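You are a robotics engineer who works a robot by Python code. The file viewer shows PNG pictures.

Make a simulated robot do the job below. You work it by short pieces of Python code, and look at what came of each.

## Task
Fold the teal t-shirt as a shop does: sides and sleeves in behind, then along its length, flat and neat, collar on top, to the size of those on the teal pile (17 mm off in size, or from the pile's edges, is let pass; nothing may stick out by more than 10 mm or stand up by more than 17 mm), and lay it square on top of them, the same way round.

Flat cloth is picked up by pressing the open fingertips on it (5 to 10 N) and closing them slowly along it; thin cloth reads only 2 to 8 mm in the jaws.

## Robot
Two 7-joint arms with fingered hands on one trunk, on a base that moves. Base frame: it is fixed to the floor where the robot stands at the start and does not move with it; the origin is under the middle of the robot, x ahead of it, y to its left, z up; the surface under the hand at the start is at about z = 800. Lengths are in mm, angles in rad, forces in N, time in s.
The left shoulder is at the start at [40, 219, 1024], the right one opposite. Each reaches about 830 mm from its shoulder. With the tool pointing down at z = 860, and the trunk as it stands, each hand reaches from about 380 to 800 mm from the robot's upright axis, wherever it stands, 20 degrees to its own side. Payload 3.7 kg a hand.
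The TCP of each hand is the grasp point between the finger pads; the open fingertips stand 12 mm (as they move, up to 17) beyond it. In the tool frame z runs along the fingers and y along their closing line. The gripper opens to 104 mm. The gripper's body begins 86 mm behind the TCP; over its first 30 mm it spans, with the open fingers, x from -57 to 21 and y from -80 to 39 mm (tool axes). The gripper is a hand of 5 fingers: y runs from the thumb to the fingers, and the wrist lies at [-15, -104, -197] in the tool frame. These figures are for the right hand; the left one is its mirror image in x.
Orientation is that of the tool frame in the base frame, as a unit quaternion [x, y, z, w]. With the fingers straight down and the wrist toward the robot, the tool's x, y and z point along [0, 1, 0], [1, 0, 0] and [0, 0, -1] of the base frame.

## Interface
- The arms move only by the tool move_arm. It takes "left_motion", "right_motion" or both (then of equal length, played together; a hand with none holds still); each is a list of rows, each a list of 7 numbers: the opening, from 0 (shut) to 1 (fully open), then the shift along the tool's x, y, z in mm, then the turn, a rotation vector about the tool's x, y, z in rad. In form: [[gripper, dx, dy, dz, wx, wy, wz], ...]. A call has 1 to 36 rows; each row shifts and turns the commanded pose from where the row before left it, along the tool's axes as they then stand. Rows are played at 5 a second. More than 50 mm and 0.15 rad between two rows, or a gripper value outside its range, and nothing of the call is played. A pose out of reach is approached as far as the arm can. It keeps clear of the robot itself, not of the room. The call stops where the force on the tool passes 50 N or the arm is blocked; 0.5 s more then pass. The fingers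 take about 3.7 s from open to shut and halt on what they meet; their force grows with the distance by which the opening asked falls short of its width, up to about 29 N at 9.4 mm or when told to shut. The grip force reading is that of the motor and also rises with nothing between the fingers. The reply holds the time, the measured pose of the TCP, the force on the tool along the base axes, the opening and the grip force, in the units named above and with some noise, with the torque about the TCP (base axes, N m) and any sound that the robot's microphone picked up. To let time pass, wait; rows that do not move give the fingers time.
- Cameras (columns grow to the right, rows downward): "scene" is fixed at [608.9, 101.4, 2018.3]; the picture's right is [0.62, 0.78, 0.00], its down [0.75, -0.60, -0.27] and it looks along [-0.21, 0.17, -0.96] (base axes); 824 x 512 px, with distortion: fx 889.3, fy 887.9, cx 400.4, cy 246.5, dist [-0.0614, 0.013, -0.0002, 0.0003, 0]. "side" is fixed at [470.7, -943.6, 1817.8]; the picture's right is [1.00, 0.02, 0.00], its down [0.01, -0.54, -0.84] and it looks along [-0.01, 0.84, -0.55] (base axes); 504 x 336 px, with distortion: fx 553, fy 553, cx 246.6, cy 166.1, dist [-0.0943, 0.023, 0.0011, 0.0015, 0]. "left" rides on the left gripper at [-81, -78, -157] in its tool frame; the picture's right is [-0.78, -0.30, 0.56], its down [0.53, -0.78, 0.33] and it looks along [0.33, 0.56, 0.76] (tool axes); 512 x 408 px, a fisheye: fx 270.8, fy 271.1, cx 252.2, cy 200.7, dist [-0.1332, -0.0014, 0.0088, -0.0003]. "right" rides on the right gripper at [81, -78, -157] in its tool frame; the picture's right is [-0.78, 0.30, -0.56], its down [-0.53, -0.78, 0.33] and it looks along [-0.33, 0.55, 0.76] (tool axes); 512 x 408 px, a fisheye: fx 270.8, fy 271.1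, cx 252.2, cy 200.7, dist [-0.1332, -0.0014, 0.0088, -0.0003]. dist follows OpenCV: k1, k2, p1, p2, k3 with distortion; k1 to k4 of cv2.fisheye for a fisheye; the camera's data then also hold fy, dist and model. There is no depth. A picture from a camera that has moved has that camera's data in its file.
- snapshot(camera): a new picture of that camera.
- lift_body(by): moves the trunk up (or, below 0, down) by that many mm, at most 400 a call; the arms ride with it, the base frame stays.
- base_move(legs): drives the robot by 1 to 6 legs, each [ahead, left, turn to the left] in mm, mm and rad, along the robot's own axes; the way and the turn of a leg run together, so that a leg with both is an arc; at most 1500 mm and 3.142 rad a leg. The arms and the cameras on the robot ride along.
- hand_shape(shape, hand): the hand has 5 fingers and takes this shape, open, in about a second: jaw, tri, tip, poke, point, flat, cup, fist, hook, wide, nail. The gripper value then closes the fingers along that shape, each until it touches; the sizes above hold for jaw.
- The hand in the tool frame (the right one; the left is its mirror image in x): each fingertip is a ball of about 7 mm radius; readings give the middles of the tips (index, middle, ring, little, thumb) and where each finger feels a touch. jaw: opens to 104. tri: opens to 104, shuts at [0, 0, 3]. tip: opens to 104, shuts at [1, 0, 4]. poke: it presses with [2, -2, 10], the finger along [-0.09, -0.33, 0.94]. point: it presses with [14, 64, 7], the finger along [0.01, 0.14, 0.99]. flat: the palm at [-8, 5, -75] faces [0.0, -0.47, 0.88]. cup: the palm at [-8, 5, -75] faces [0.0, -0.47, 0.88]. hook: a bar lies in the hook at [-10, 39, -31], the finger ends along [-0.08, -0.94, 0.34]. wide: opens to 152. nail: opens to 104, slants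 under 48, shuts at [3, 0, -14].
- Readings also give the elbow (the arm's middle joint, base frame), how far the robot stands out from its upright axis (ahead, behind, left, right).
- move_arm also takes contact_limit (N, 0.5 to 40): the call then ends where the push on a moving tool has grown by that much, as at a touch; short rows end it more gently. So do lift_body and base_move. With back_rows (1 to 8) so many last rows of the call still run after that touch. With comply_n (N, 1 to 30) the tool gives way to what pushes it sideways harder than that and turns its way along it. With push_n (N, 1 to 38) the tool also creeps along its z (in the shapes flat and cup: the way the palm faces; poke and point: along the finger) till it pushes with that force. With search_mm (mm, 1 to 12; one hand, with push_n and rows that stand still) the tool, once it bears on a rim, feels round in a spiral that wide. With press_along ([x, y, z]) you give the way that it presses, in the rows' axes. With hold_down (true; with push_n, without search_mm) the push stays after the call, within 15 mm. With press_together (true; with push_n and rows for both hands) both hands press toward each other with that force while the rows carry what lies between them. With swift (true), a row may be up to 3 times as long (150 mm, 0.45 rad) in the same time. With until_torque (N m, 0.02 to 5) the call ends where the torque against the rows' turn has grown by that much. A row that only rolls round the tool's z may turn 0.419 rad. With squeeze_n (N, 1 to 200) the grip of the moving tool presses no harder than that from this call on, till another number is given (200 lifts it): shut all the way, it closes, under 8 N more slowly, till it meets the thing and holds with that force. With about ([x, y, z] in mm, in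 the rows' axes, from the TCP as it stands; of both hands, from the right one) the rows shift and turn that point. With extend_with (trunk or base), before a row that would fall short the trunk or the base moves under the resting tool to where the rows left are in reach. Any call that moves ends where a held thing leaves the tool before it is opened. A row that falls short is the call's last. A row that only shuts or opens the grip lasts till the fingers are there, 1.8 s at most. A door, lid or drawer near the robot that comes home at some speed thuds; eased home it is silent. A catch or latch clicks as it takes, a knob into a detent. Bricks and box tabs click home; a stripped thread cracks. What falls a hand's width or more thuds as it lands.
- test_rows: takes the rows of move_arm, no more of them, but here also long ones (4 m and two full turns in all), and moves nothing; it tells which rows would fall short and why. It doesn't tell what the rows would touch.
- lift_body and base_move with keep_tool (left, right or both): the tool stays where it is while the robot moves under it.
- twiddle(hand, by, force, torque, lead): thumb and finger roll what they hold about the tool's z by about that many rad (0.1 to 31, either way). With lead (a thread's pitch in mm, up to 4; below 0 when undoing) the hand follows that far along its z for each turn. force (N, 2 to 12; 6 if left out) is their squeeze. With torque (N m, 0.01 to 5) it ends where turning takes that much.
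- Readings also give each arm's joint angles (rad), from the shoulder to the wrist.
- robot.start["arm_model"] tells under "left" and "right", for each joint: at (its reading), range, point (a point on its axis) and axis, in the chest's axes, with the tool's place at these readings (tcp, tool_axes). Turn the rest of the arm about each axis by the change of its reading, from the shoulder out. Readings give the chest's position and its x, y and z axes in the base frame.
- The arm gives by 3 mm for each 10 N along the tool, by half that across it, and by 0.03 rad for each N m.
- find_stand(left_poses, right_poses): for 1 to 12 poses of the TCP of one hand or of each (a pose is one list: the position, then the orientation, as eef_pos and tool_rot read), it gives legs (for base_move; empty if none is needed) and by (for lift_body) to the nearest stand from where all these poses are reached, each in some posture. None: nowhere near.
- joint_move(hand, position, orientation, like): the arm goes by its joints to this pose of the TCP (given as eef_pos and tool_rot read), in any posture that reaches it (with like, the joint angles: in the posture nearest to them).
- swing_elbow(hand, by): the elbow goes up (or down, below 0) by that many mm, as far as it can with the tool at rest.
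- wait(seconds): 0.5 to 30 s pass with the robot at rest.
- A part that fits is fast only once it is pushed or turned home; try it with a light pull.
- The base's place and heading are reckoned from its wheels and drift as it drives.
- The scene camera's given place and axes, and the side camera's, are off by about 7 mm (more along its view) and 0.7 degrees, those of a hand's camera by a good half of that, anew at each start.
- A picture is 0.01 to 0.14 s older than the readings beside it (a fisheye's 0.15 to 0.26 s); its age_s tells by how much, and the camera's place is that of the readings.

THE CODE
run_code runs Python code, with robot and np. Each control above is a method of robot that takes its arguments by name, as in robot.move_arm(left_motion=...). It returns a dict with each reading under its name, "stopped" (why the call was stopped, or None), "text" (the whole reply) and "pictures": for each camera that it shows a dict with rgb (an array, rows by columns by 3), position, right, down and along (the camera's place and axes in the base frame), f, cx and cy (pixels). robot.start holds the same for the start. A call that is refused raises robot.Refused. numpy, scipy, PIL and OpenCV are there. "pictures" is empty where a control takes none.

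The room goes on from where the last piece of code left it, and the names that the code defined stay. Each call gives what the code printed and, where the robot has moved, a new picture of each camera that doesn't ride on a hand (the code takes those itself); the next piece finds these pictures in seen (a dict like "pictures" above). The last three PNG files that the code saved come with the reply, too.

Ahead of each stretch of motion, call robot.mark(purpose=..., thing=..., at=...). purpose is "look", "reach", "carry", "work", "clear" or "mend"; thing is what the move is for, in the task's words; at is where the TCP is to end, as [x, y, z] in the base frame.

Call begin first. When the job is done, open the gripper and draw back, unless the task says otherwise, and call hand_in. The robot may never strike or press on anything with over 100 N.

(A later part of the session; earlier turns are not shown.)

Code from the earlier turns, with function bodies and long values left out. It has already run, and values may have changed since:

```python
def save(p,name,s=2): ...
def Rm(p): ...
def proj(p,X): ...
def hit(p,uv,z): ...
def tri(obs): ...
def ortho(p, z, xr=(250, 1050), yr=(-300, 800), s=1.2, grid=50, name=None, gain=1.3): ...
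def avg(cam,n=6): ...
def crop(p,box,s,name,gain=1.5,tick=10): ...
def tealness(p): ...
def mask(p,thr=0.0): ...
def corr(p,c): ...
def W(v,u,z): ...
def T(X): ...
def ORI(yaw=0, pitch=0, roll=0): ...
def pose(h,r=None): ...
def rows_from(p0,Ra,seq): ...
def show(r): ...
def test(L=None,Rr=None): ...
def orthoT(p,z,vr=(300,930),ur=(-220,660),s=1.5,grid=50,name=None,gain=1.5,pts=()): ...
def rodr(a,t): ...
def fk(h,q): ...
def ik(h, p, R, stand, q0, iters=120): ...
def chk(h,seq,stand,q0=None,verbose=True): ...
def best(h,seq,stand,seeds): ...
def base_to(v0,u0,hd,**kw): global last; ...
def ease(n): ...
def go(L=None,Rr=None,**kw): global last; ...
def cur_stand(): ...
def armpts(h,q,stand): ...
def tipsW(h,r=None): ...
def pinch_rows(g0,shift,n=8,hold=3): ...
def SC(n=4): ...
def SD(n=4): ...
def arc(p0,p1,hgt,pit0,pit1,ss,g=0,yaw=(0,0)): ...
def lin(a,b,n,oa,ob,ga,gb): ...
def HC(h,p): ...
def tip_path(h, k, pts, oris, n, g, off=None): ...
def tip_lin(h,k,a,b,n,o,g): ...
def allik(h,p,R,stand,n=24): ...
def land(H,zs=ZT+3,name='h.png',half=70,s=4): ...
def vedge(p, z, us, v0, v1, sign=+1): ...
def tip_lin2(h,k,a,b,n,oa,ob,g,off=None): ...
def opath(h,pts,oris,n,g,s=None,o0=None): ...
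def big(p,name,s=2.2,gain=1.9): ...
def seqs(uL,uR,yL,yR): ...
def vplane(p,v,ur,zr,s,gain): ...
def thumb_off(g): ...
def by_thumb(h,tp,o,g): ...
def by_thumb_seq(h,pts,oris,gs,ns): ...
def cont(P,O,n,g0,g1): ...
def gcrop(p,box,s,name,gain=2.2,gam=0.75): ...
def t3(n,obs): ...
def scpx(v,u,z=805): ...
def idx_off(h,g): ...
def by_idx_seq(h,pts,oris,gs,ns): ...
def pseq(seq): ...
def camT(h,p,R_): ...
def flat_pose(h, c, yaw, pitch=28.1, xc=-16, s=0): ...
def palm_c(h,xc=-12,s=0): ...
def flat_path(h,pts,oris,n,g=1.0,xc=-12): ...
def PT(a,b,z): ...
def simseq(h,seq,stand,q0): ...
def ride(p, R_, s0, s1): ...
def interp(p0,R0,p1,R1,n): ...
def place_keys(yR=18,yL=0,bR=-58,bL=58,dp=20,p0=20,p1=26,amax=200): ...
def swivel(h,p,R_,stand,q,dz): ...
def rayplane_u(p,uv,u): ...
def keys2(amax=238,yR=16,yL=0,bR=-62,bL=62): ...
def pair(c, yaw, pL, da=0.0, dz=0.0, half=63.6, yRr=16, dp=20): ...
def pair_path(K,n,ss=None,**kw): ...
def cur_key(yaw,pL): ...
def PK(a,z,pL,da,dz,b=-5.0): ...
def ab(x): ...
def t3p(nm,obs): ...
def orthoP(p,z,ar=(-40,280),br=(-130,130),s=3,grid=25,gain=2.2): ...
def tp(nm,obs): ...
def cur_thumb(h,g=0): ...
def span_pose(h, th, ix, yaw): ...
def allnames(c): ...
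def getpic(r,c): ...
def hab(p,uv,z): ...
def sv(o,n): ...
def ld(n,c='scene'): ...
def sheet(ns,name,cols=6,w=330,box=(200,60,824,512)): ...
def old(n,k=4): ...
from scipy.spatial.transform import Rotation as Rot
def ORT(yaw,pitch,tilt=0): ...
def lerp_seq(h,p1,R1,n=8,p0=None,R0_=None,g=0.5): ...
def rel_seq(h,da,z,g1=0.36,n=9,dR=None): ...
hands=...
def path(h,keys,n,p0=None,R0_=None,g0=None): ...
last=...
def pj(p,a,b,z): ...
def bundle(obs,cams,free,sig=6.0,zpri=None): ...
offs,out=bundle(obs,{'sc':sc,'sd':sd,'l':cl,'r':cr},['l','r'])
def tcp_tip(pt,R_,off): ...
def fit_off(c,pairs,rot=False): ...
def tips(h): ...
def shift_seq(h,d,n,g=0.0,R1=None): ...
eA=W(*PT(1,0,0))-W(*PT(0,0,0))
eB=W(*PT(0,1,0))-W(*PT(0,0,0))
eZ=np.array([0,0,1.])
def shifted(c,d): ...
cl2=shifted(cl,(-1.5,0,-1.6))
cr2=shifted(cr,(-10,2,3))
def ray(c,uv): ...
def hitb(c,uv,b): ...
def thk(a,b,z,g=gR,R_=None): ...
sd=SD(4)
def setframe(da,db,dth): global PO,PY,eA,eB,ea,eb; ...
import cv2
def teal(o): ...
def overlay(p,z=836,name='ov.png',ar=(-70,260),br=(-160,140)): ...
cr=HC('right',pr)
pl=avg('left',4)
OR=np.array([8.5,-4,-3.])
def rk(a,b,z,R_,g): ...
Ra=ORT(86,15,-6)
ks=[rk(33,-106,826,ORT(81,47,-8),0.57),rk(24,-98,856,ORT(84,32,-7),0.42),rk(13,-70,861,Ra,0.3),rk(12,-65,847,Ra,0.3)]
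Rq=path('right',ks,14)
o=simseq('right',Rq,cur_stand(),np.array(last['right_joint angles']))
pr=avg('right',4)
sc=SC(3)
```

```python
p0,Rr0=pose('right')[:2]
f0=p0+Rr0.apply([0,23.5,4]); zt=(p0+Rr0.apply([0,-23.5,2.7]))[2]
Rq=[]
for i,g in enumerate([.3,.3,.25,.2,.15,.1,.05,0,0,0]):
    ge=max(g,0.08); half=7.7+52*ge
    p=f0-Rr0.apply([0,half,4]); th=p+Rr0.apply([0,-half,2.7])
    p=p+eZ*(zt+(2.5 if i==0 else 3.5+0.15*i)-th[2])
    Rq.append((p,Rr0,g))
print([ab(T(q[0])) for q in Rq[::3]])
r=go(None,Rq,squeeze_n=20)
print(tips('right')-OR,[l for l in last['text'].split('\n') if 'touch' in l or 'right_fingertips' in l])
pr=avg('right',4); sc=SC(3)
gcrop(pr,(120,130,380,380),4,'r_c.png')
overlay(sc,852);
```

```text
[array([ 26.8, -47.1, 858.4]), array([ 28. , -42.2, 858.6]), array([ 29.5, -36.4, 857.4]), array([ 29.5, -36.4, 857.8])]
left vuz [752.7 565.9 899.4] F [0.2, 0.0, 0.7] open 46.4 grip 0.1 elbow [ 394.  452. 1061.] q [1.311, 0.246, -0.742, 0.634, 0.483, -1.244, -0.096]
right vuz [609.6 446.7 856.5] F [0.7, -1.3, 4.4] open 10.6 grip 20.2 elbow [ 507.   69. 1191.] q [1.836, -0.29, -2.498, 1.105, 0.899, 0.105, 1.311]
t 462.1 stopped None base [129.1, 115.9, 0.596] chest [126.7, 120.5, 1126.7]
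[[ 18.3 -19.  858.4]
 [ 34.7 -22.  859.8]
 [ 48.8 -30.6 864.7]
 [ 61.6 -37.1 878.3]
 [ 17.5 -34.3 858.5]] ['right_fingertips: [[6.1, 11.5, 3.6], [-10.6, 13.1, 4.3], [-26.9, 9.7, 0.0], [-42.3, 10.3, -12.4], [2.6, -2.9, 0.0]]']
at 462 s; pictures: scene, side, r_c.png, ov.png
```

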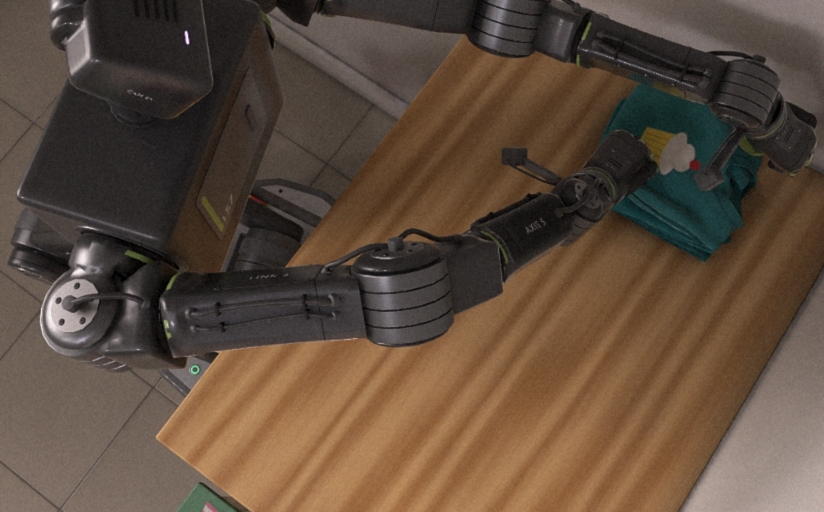

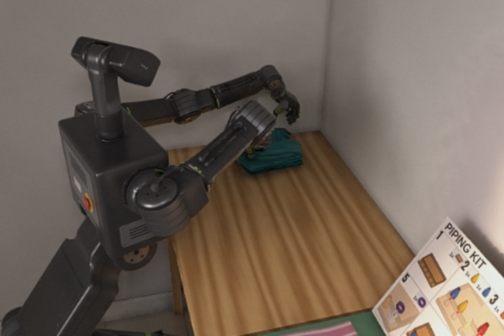

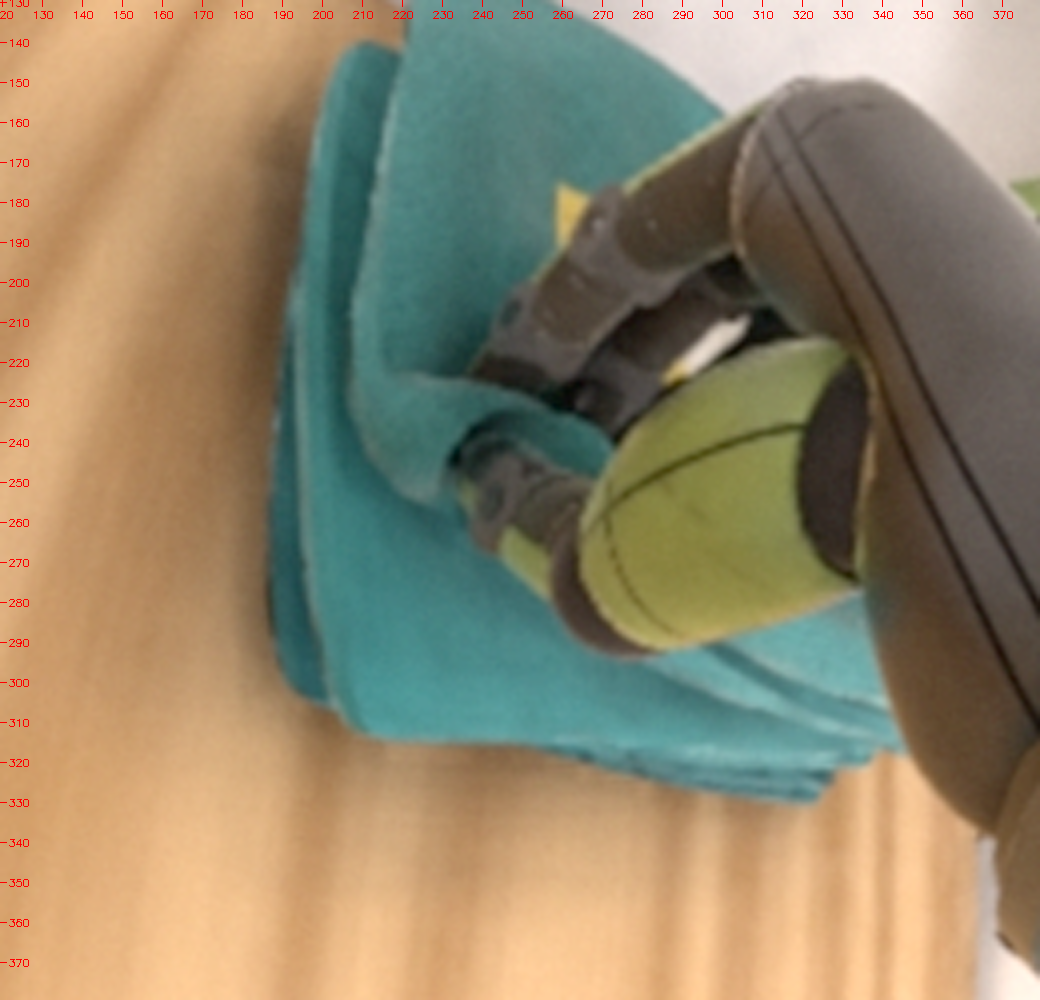

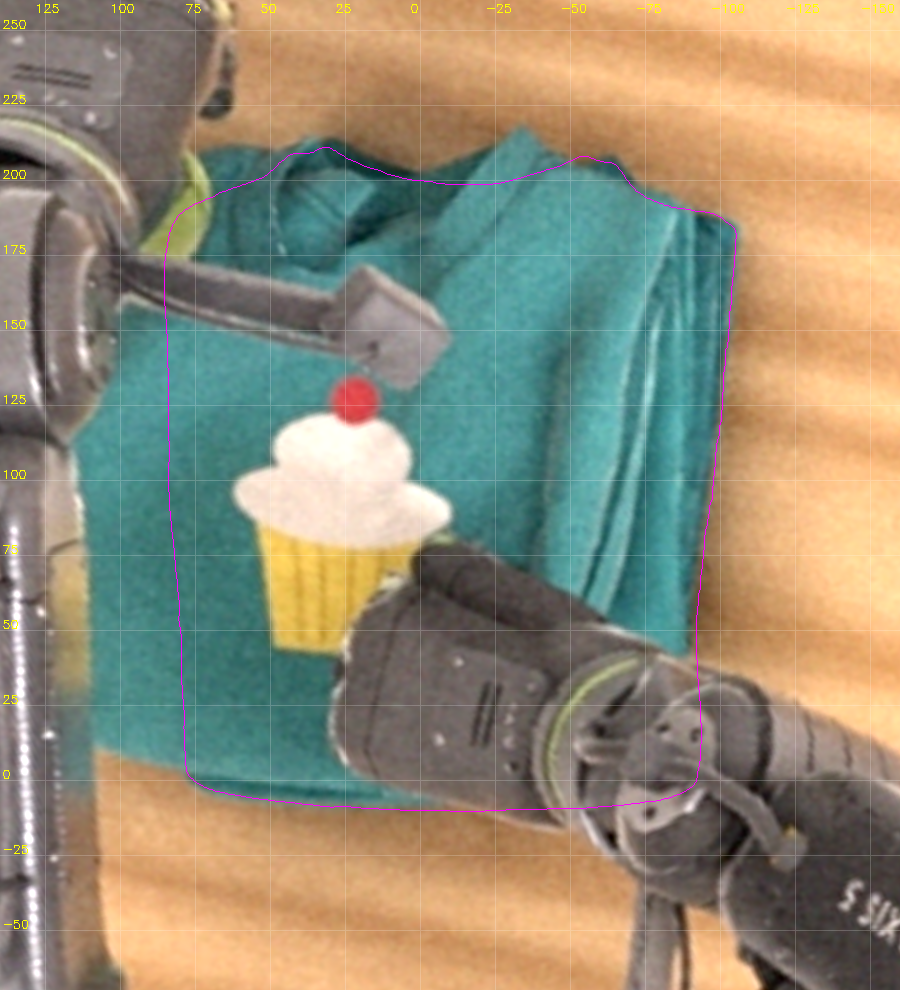

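```python
p0,Rr0=pose('right')[:2]
Rz=lambda d: Rot.from_rotvec([0,0,np.radians(d)])
Rq=[(p0+eZ*3,Rr0,0.0),(p0+eZ*6,Rr0,0.0)]
for s in (0.12,0.32,0.56,0.8,1.0): Rq.append((p0+eZ*6-eB*26*s,Rz(5*s)*Rr0,0.0))
robot.mark(purpose='mend',thing='teal t-shirt',at=[float(x) for x in Rq[-1][0]-eB*10])
r=go(None,Rq)
pr=avg('right',3); sc=SC(3)
gcrop(pr,(120,60,380,380),3,'r_c.png')
overlay(sc,852);
```

```text
left vuz [752.9 566.1 898.7] F [0.5, 0.0, 0.4] open 46.4 grip 0.1 elbow [ 394.  453. 1061.] q [1.309, 0.248, -0.742, 0.637, 0.483, -1.248, -0.094]
right vuz [613.9 421.4 860.5] F [0.3, 1.2, 0.8] open 8.1 grip 19.7 elbow [ 528.   37. 1190.] q [1.822, -0.164, -2.402, 1.171, 0.428, 0.145, 1.595]
t 464.0 stopped None base [129.1, 115.9, 0.596] chest [127.2, 121.2, 1126.2]
at 464 s; pictures: scene, side, r_c.png, ov.png
```

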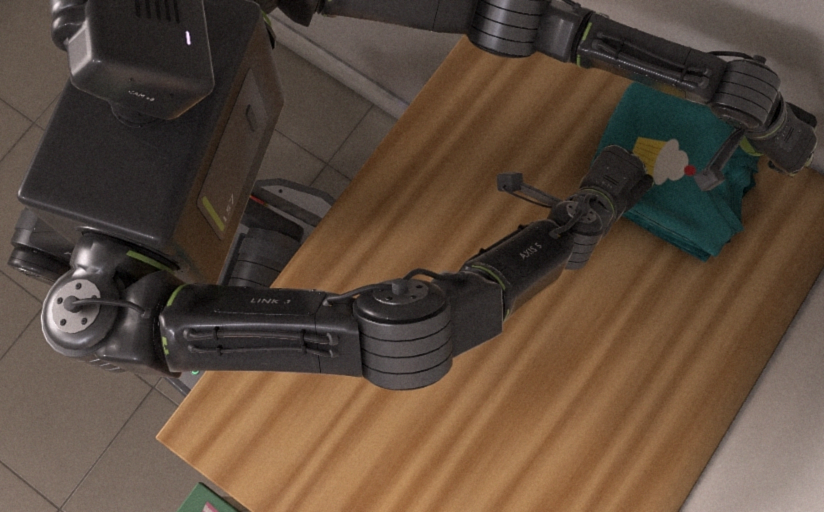

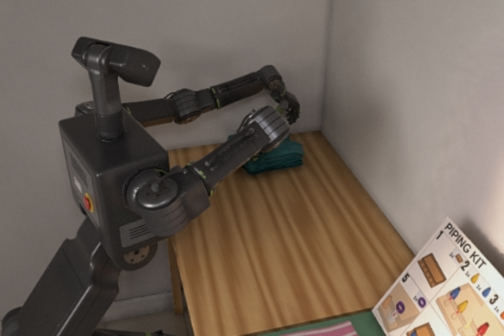

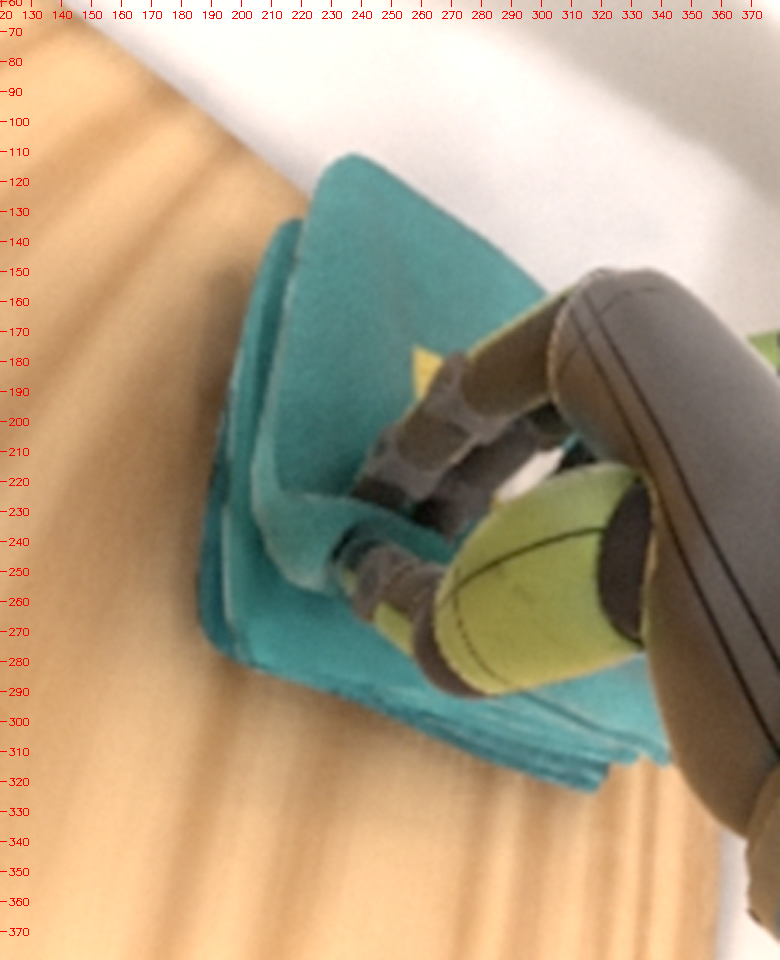

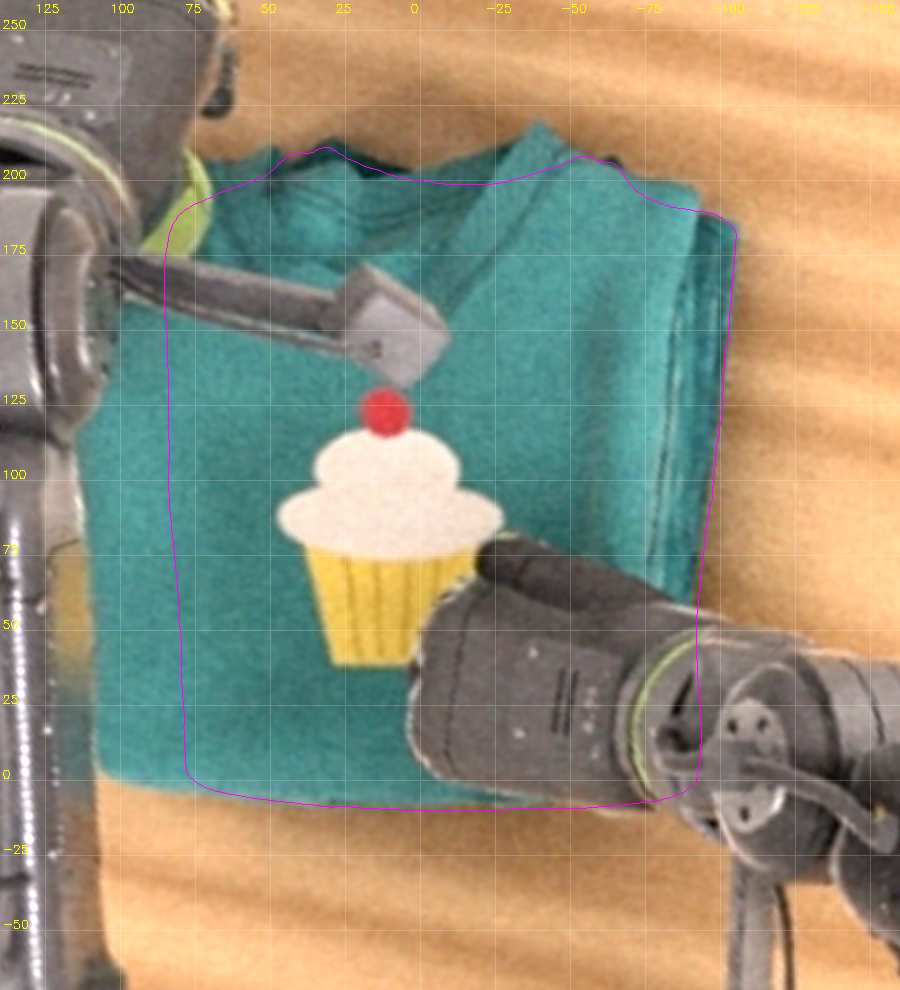

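```python
p0,Rr0=pose('right')[:2]
Rq=[(p0+eZ*1.5-eB*15*s-eA*2*s,Rz(2*s)*Rr0,0.0) for s in (0.2,0.5,0.8,1.0)]
r=go(None,Rq)
pr=avg('right',3); sc=SC(3); pl=avg('left',3)
hands('hands_e.png')
overlay(sc,852);
sd=SD(5); gcrop(sd,(222,100,315,182),11,'d_c.png')
```

```text
left vuz [752.9 566.  898.5] F [0.1, -0.1, 0.5] open 46.4 grip 0.1 elbow [ 394.  453. 1060.] q [1.311, 0.248, -0.742, 0.639, 0.485, -1.248, -0.096]
right vuz [614.9 405.8 861.4] F [0.1, 0.9, 0.2] open 8.1 grip 20.5 elbow [ 539.   18. 1188.] q [1.813, -0.094, -2.358, 1.222, 0.312, 0.155, 1.623]
t 465.1 stopped None base [129.1, 115.9, 0.596] chest [127.2, 121.0, 1125.5]
at 465 s; pictures: scene, side, hands_e.png, ov.png, d_c.png
```

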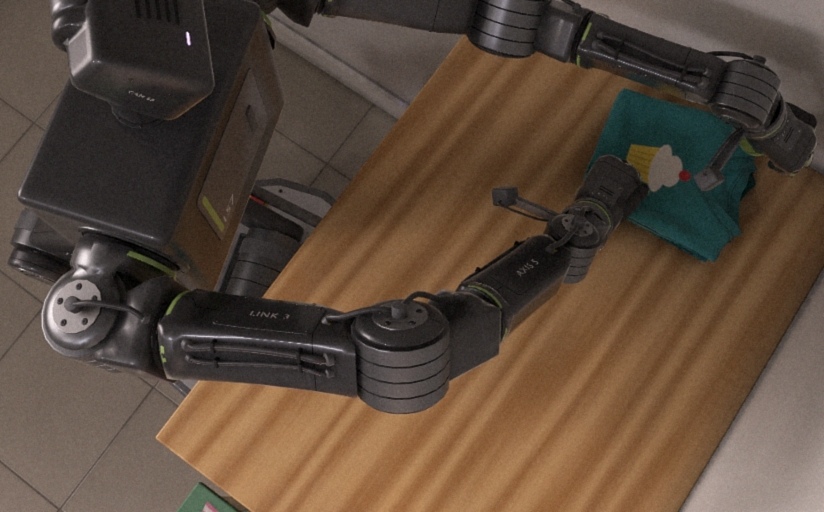

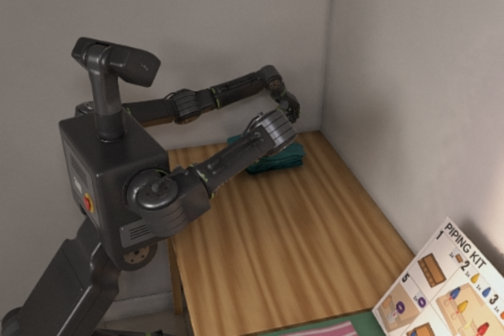

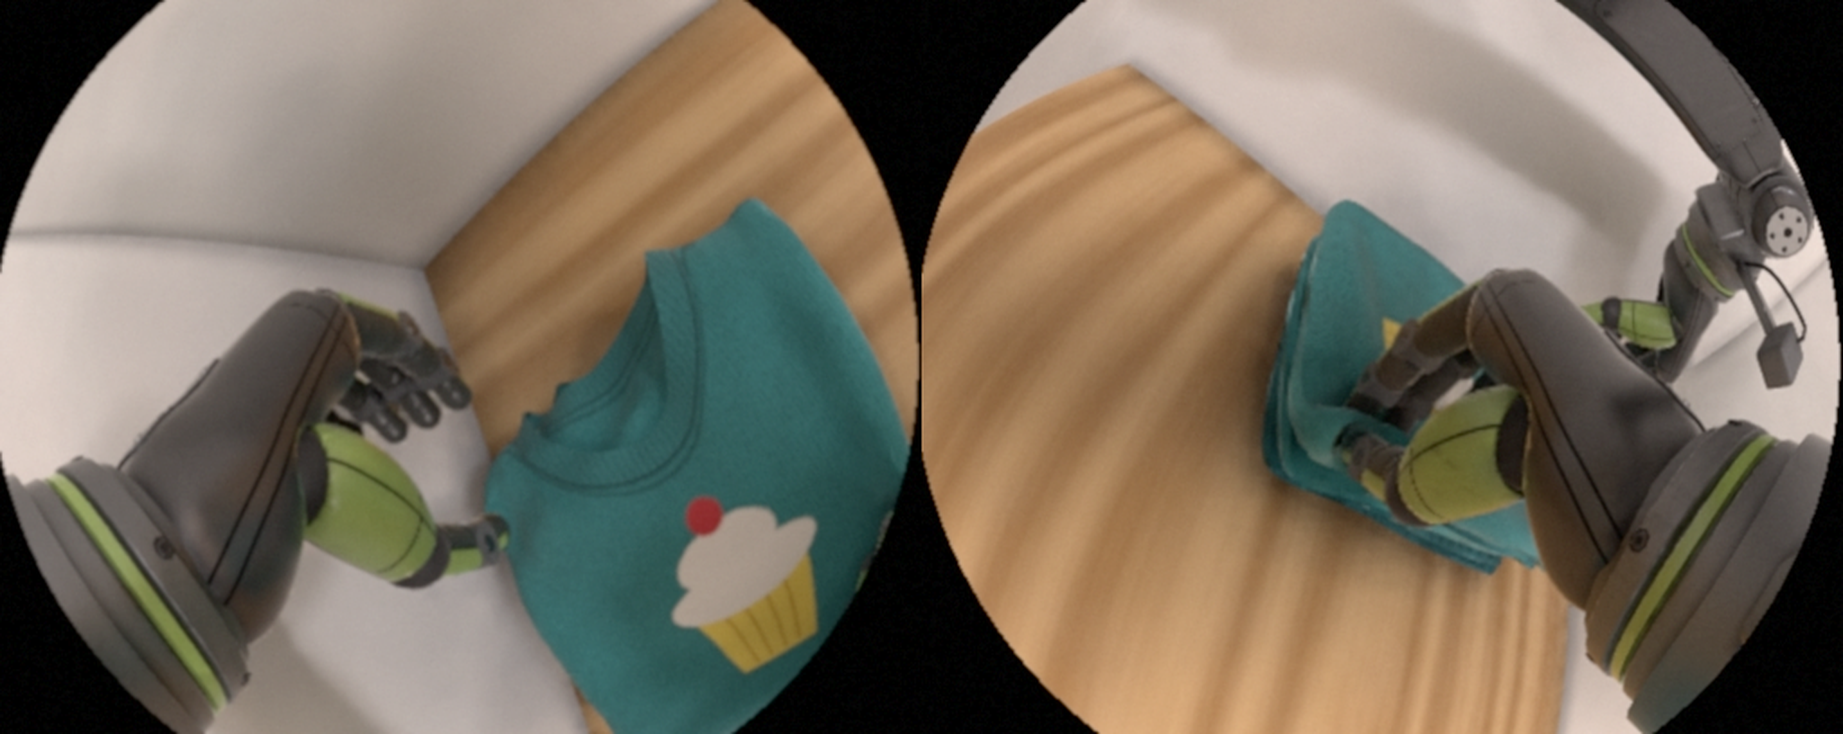

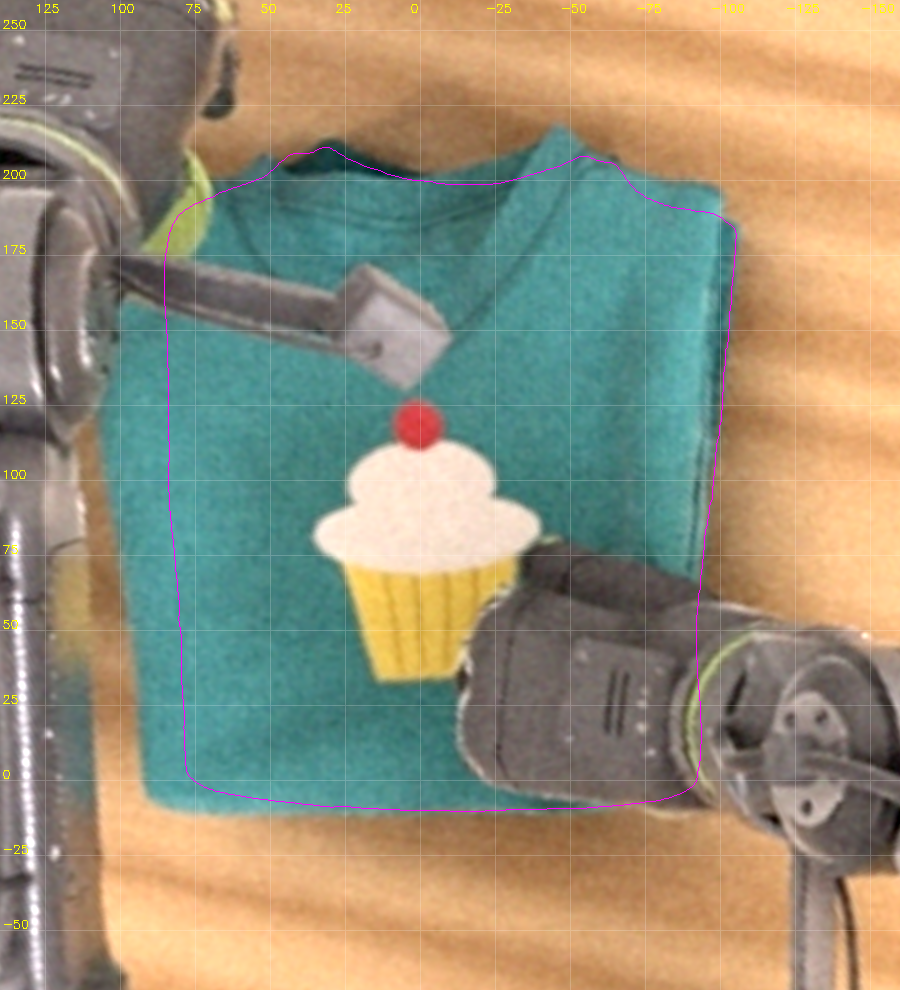

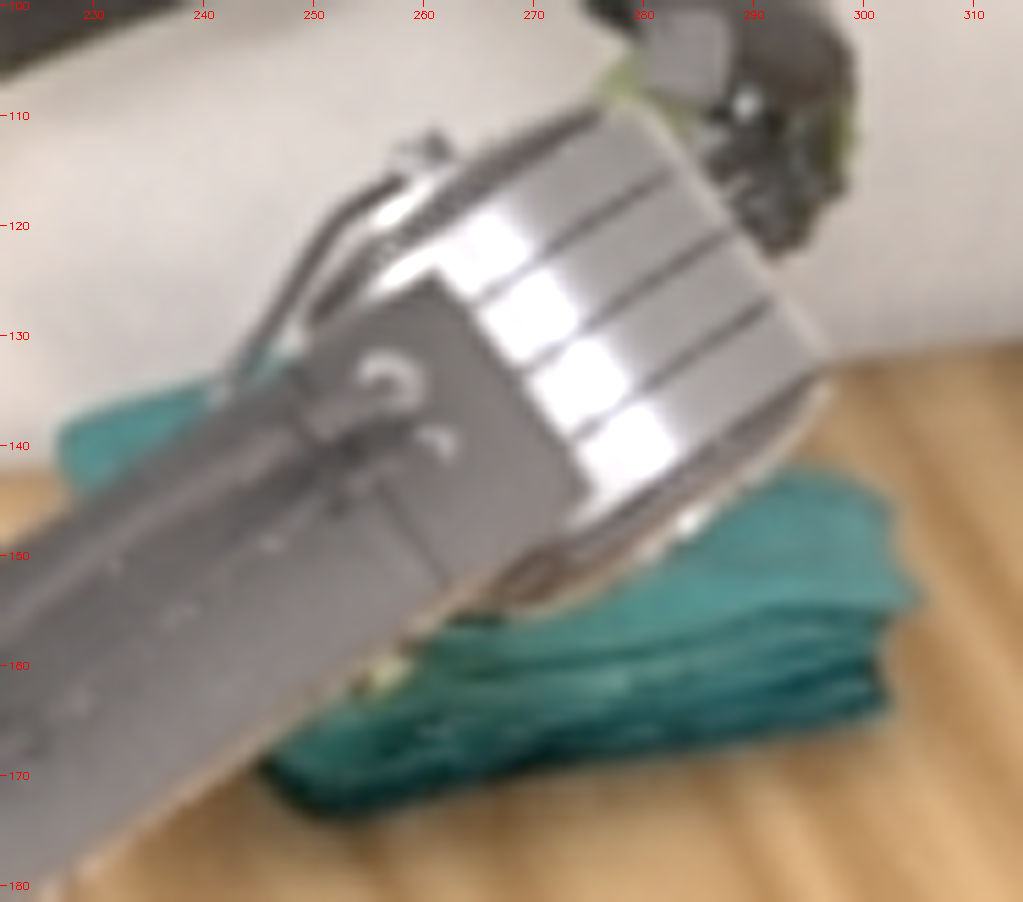

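```python
p0,Rr0=pose('right')[:2]
th0=p0+Rr0.apply([0,-5,2]); Rq=[]
gs=[.08,.15,.22,.28,.33,.36,.38,.4,.4,.4,.4,.4]
outs=[0,3,8,15,24,34,44,54,63,70,75,78]; ups=[0,0,0,0,1,4,10,20,32,44,52,56]
R1=ORT(70,28,0); dv=(Rr0.inv()*R1).as_rotvec()
for i,g in enumerate(gs):
    s=np.clip((i-1)/10,0,1); Ri=Rr0*Rot.from_rotvec(dv*s)
    Rq.append((th0-eB*outs[i]+eZ*ups[i]+eA*(ups[i]*0.4)-Ri.apply([0,-5-55*g,2]),Ri,g))
test(None,Rq)
robot.mark(purpose='clear',thing='teal t-shirt',at=[float(x) for x in Rq[-1][0]])
r=go(None,Rq)
pr=avg('right',4); sc=SC(5); pl=avg('left',4)
hands('hands_e.png')
overlay(sc,852);
sd=SD(5); gcrop(sd,(222,100,315,182),11,'d_c.png')
```

```text
every row is in reach
right fingertips at the last pose, as now bent (base frame): [[529.0, 536.0, 931.0], [546.0, 535.0, 931.0], [561.0, 528.0, 931.0], [576.0, 522.0, 943.0], [532.0, 521.0, 928.0]]
left vuz [752.9 565.8 899.1] F [-0.2, 0.2, 0.3] open 46.4 grip 0.1 elbow [ 394.  453. 1061.] q [1.311, 0.248, -0.742, 0.637, 0.485, -1.248, -0.096]
right vuz [659.4 351.8 929. ] F [-0.1, 0.3, -0.4] open 41.4 grip 0.2 elbow [ 568.  -89. 1187.] q [1.801, 0.264, -2.122, 1.569, 0.159, -0.239, 1.777]
t 468.6 stopped None base [129.1, 115.9, 0.596] chest [127.4, 120.5, 1125.9]
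at 469 s; pictures: scene, side, hands_e.png, ov.png, d_c.png
```

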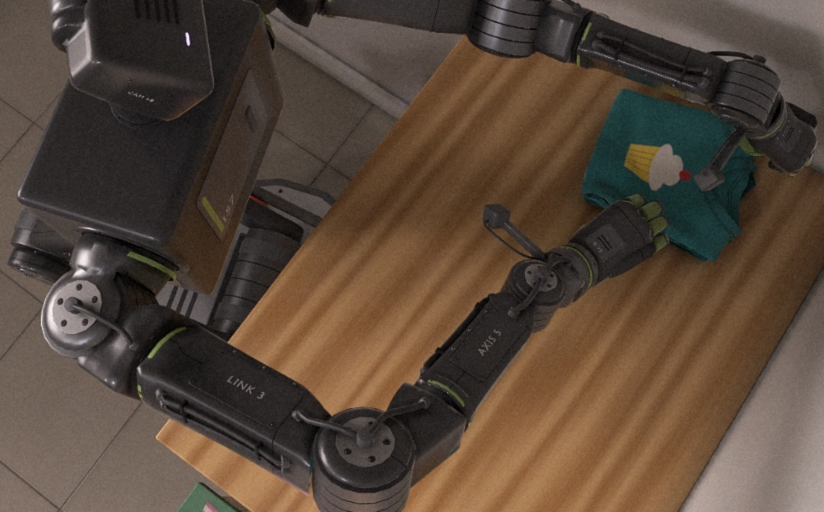

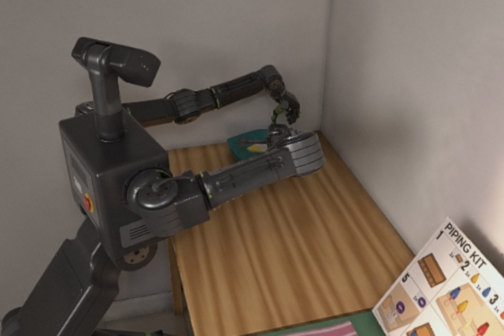

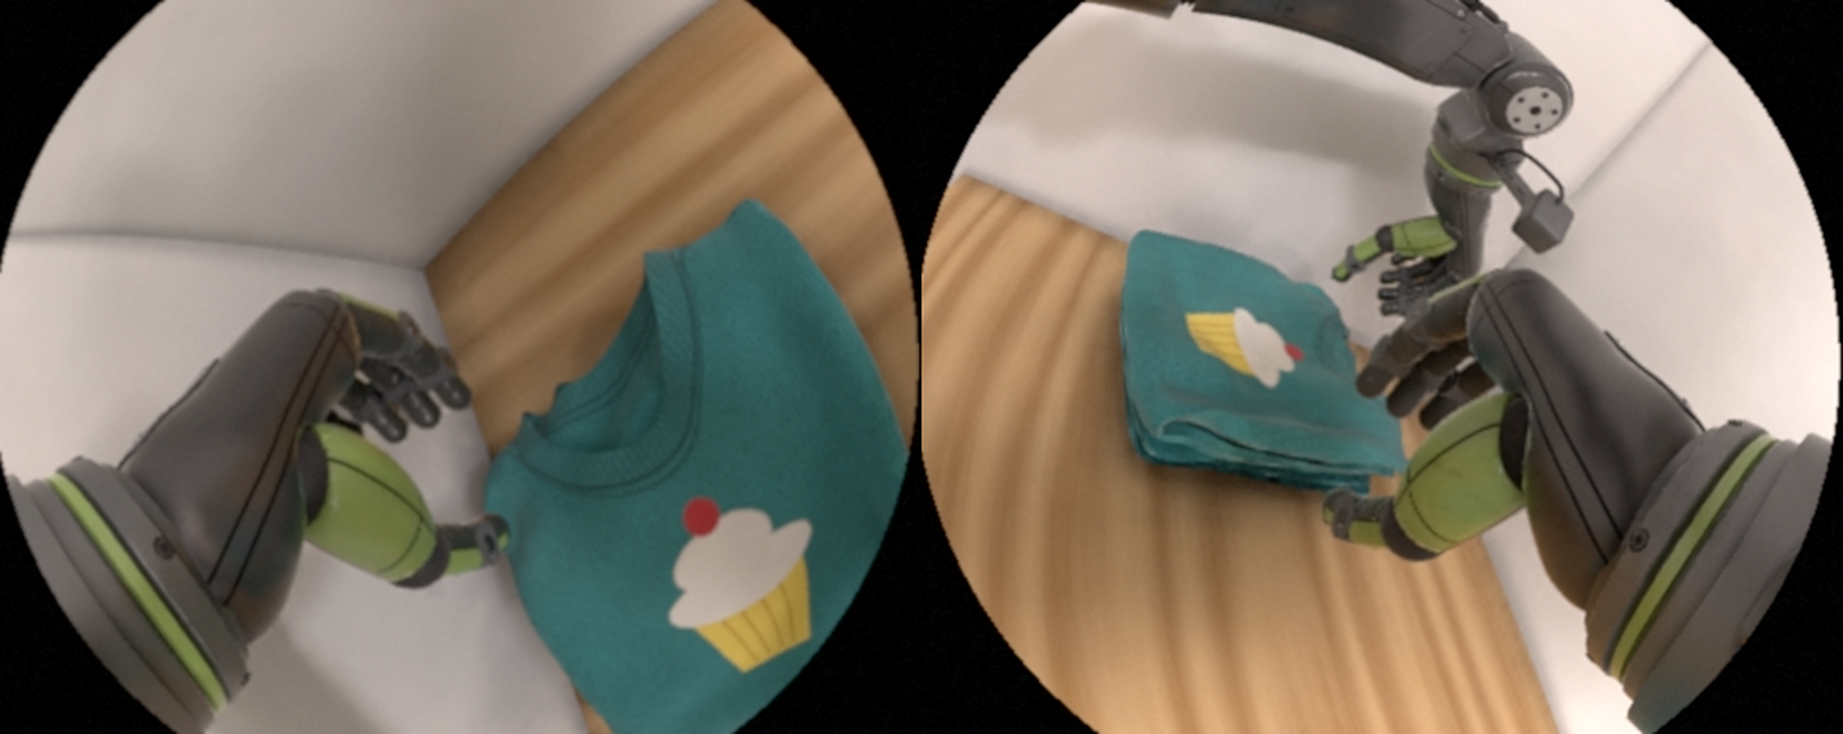

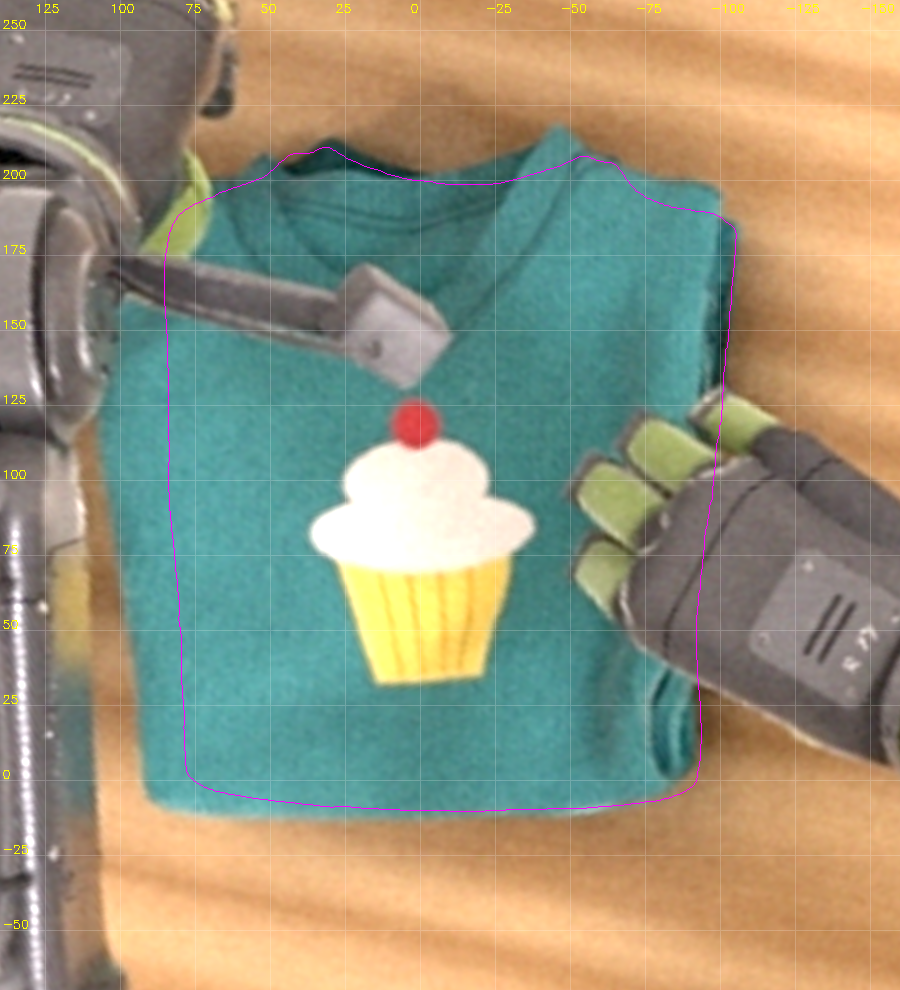

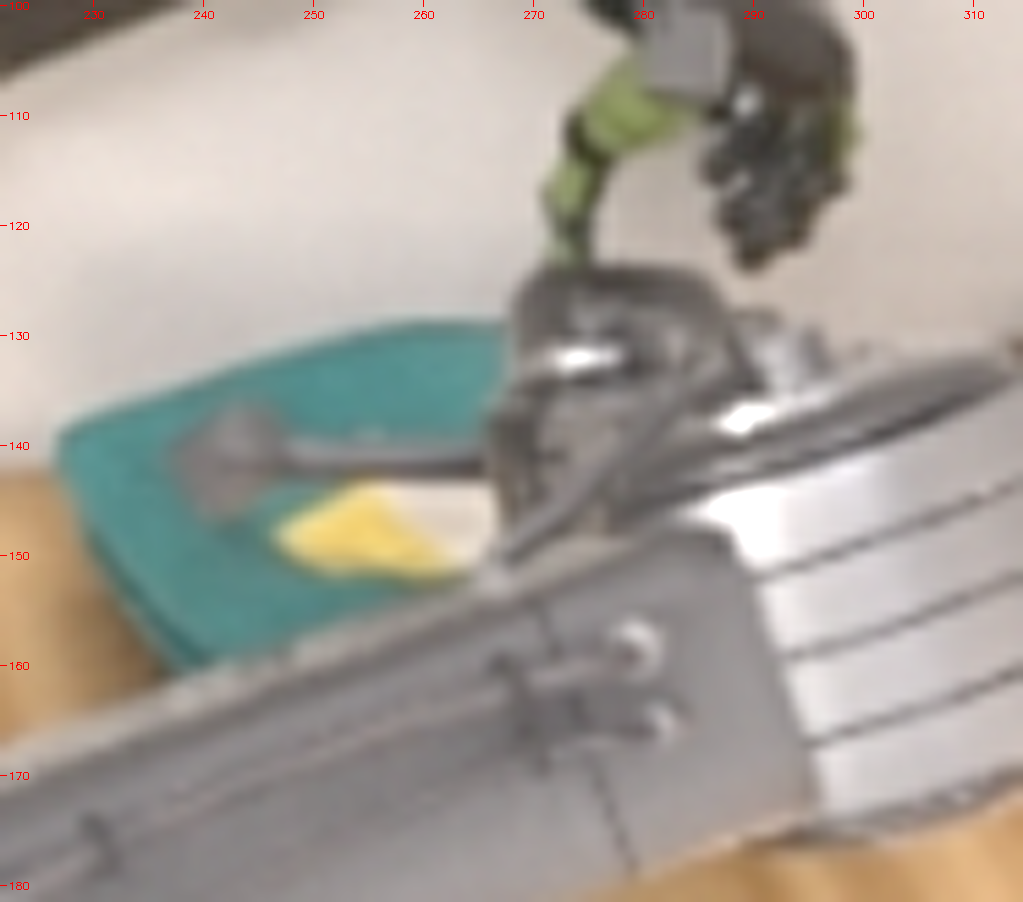

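```python
cl=HC('left',pl); cr=HC('right',pr)
obs={'cherry':[('sc',(684.5,175.5)),('l',(389,287)),('r',(206.5,196.5))]}
gcrop(pr,(100,115,280,285),6,'r_c.png'); gcrop(pl,(260,100,512,408),3.6,'l_c.png'); gcrop(sc,(570,75,780,275),5,'s_c.png')
```

```text
at 469 s; pictures: r_c.png, l_c.png, s_c.png
```

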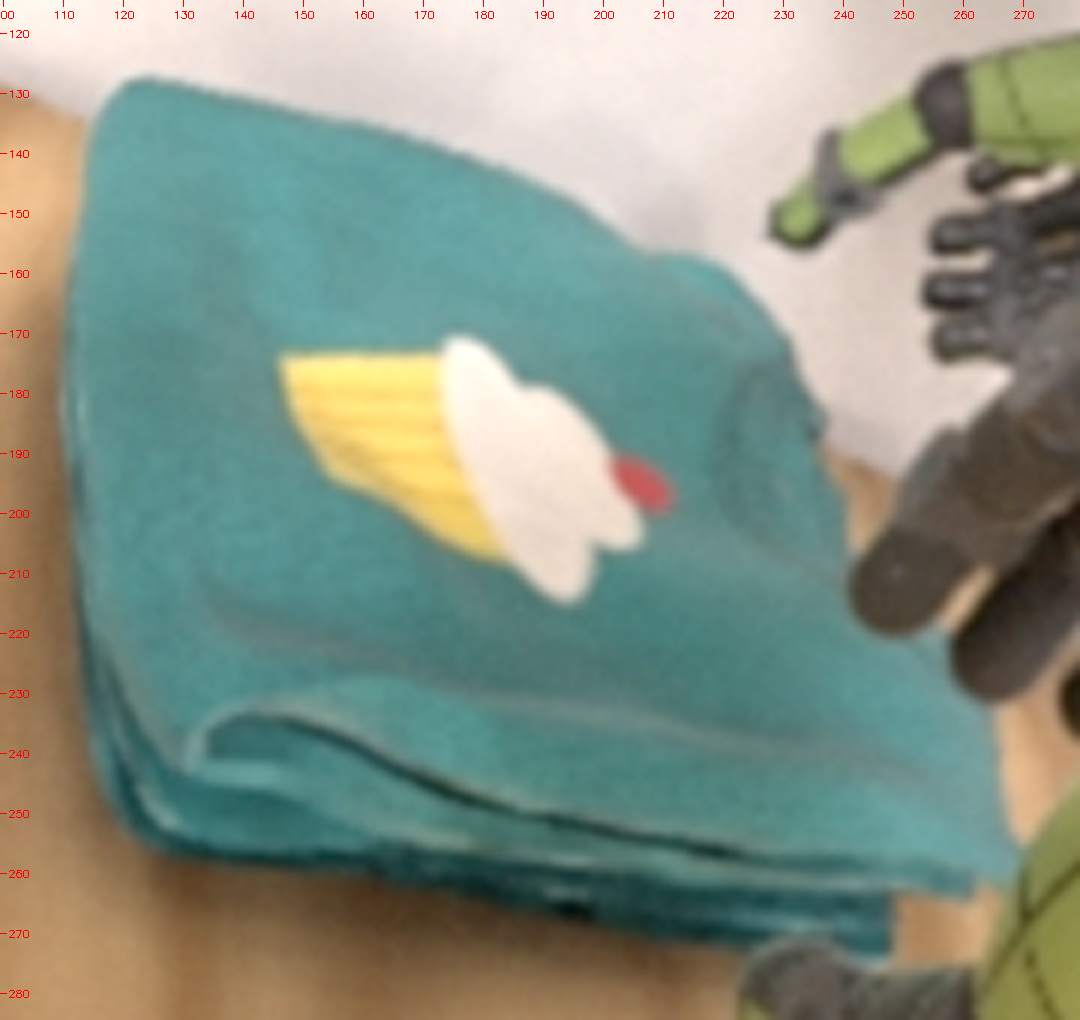

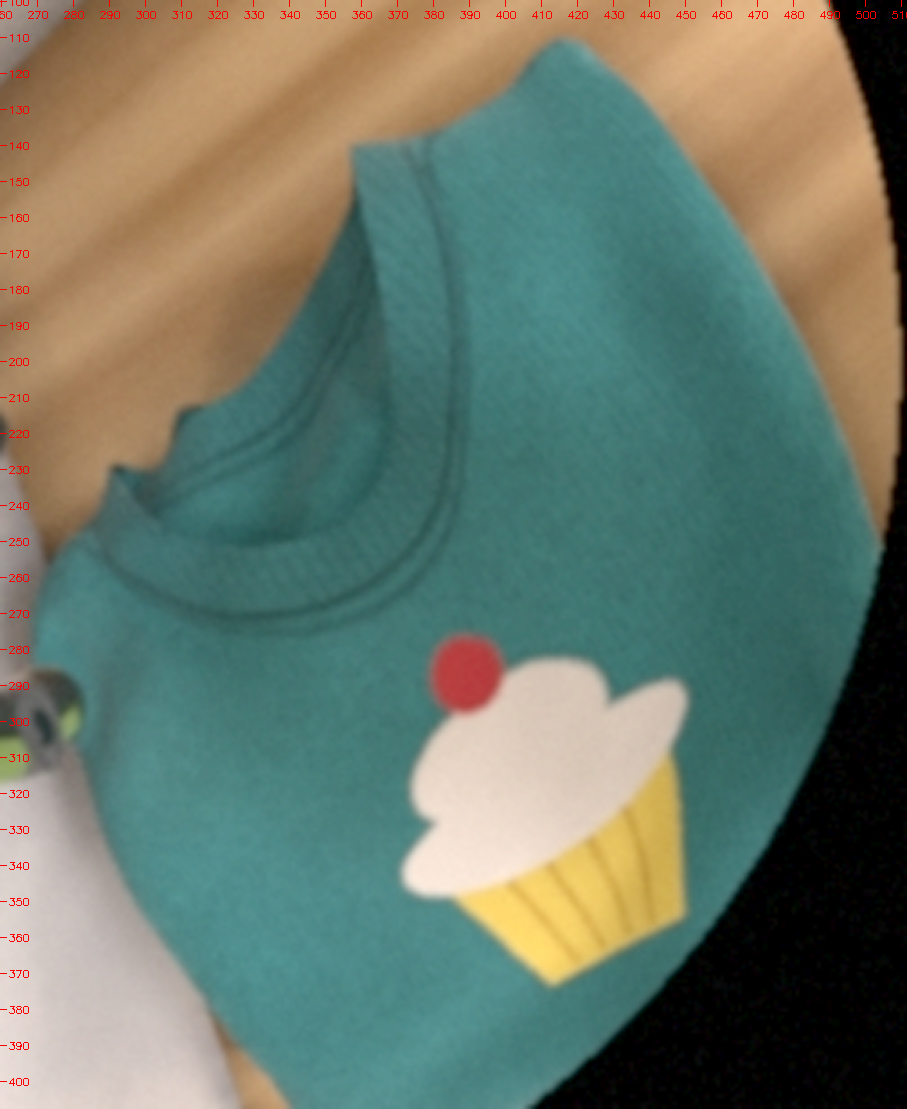

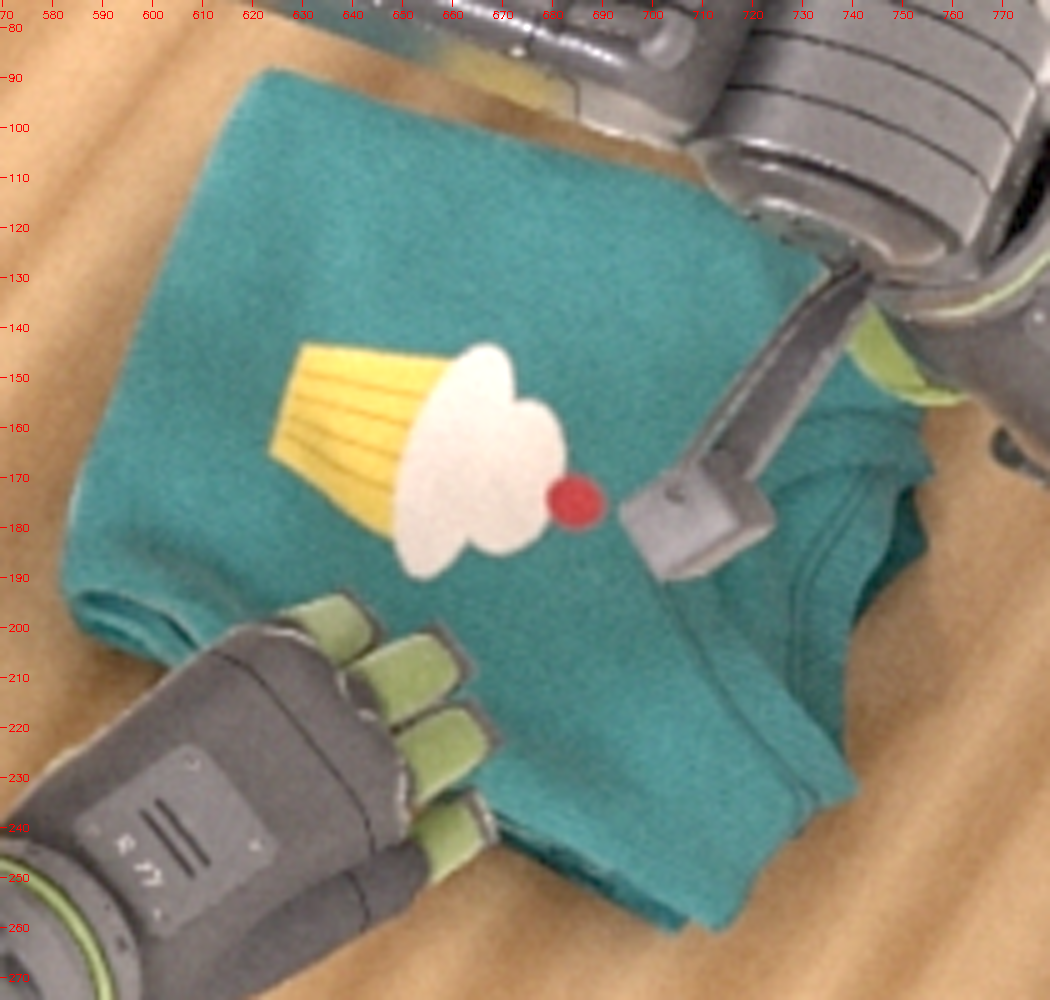

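```python
obs={'cherry':[('sc',(684.7,175)),('l',(389,287)),('r',(206.7,195))],
'cupBL':[('sc',(630.3,143.5)),('l',(413,373)),('r',(146,174))],
'cupBR':[('sc',(623.7,165)),('l',(450,353)),('r',(154,193))],
'neckL':[('sc',(756.5,168.5)),('l',(291,229)),('r',(237,185))],
'neckR':[('sc',(741,233)),('l',(357.5,140))],
'shR':[('sc',(714,260.5)),('l',(416,110.5)),('r',(270,258))],
'creamL':[('sc',(667,143.5)),('l',(371,343)),('r',(175,171))],
'creamR':[('sc',(654,190)),('l',(449,290)),('r',(195,215))]}
offs,out=bundle(obs,{'sc':sc,'sd':sd,'l':cl,'r':cr},['l','r'],sig=4.0,zpri={'cherry':(856,2)})
def withoff(c,d):
    cc=dict(c); cc['position']=np.array(c['position'],float)+d; return cc
cl2=withoff(cl,offs['l']); cr2=withoff(cr,offs['r'])
def bg_mask(p):
    im=cv2.GaussianBlur(p['rgb'].astype(np.float32),(0,0),0.8); s=im.sum(2)+1e-3
    g=(im[...,1]-im[...,0])/s
    return g
def left_profile(cams,aa,zs=(846,854,862,870)):
    G={k:bg_mask(c) for k,c in cams.items()}
    from scipy.ndimage import map_coordinates
    for a in aa:
        row=[]
        for k,c in cams.items():
            o=[]
            for z in (850,865):
                bs=np.arange(40,200,0.5); X=np.array([W(*PT(a,b,z)) for b in bs]); uv=np.array(proj(c,X)).reshape(-1,2)
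                g=map_coordinates(G[k],[uv[:,1],uv[:,0]],order=1,cval=-1)
                thr=0.5*(np.median(g[(g>0.1)]) if (g>0.1).any() else 0.2)-0.02
                idx=np.where(g>thr)[0]
                o.append(bs[idx[-1]] if len(idx) else np.nan)
            row.append('%s %.0f/%.0f'%(k,o[0],o[1]))
        print(a,'  '.join(row))
left_profile({'sc':sc,'l':cl2,'r':cr2,'sd':sd},[0,25,50,75,100,120,140,160,175,185])
```

```text
Traceback (most recent call last):
  File "code263", line 9, in <module>
    offs,out=bundle(obs,{'sc':sc,'sd':sd,'l':cl,'r':cr},['l','r'],sig=4.0,zpri={'cherry':(856,2)})
             ~~~~~~^^^^^^^^^^^^^^^^^^^^^^^^^^^^^^^^^^^^^^^^^^^^^^^^^^^^^^^^^^^^^^^^^^^^^^^^^^^^^^^
  File "code237", line 13, in bundle
    X0.append(np.array(tp(n,[(cams[k],uv) for k,uv in obs[n]]),float))
                       ~~^^^^^^^^^^^^^^^^^^^^^^^^^^^^^^^^^^^^^
  File "code183", line 6, in tp
    o=np.array(p['position'],float); d=np.array(hit(p,uv,o[2]-100 if True else 0)).reshape(3)-o; d/=np.linalg.norm(d)
                                                ~~~^^^^^^^^^^^^^^^^^^^^^^^^^^^^^^
  File "code2", line 31, in hit
    v=ray(p,uv); o=np.array(p['position']); t=(z-o[2])/v[:,2]; return o+v*t[:,None]
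                                                       ~^^^^^
IndexError: too many indices for array: array is 1-dimensional, but 2 were indexed
at 469 s; pictures: none, as the robot has not moved
```

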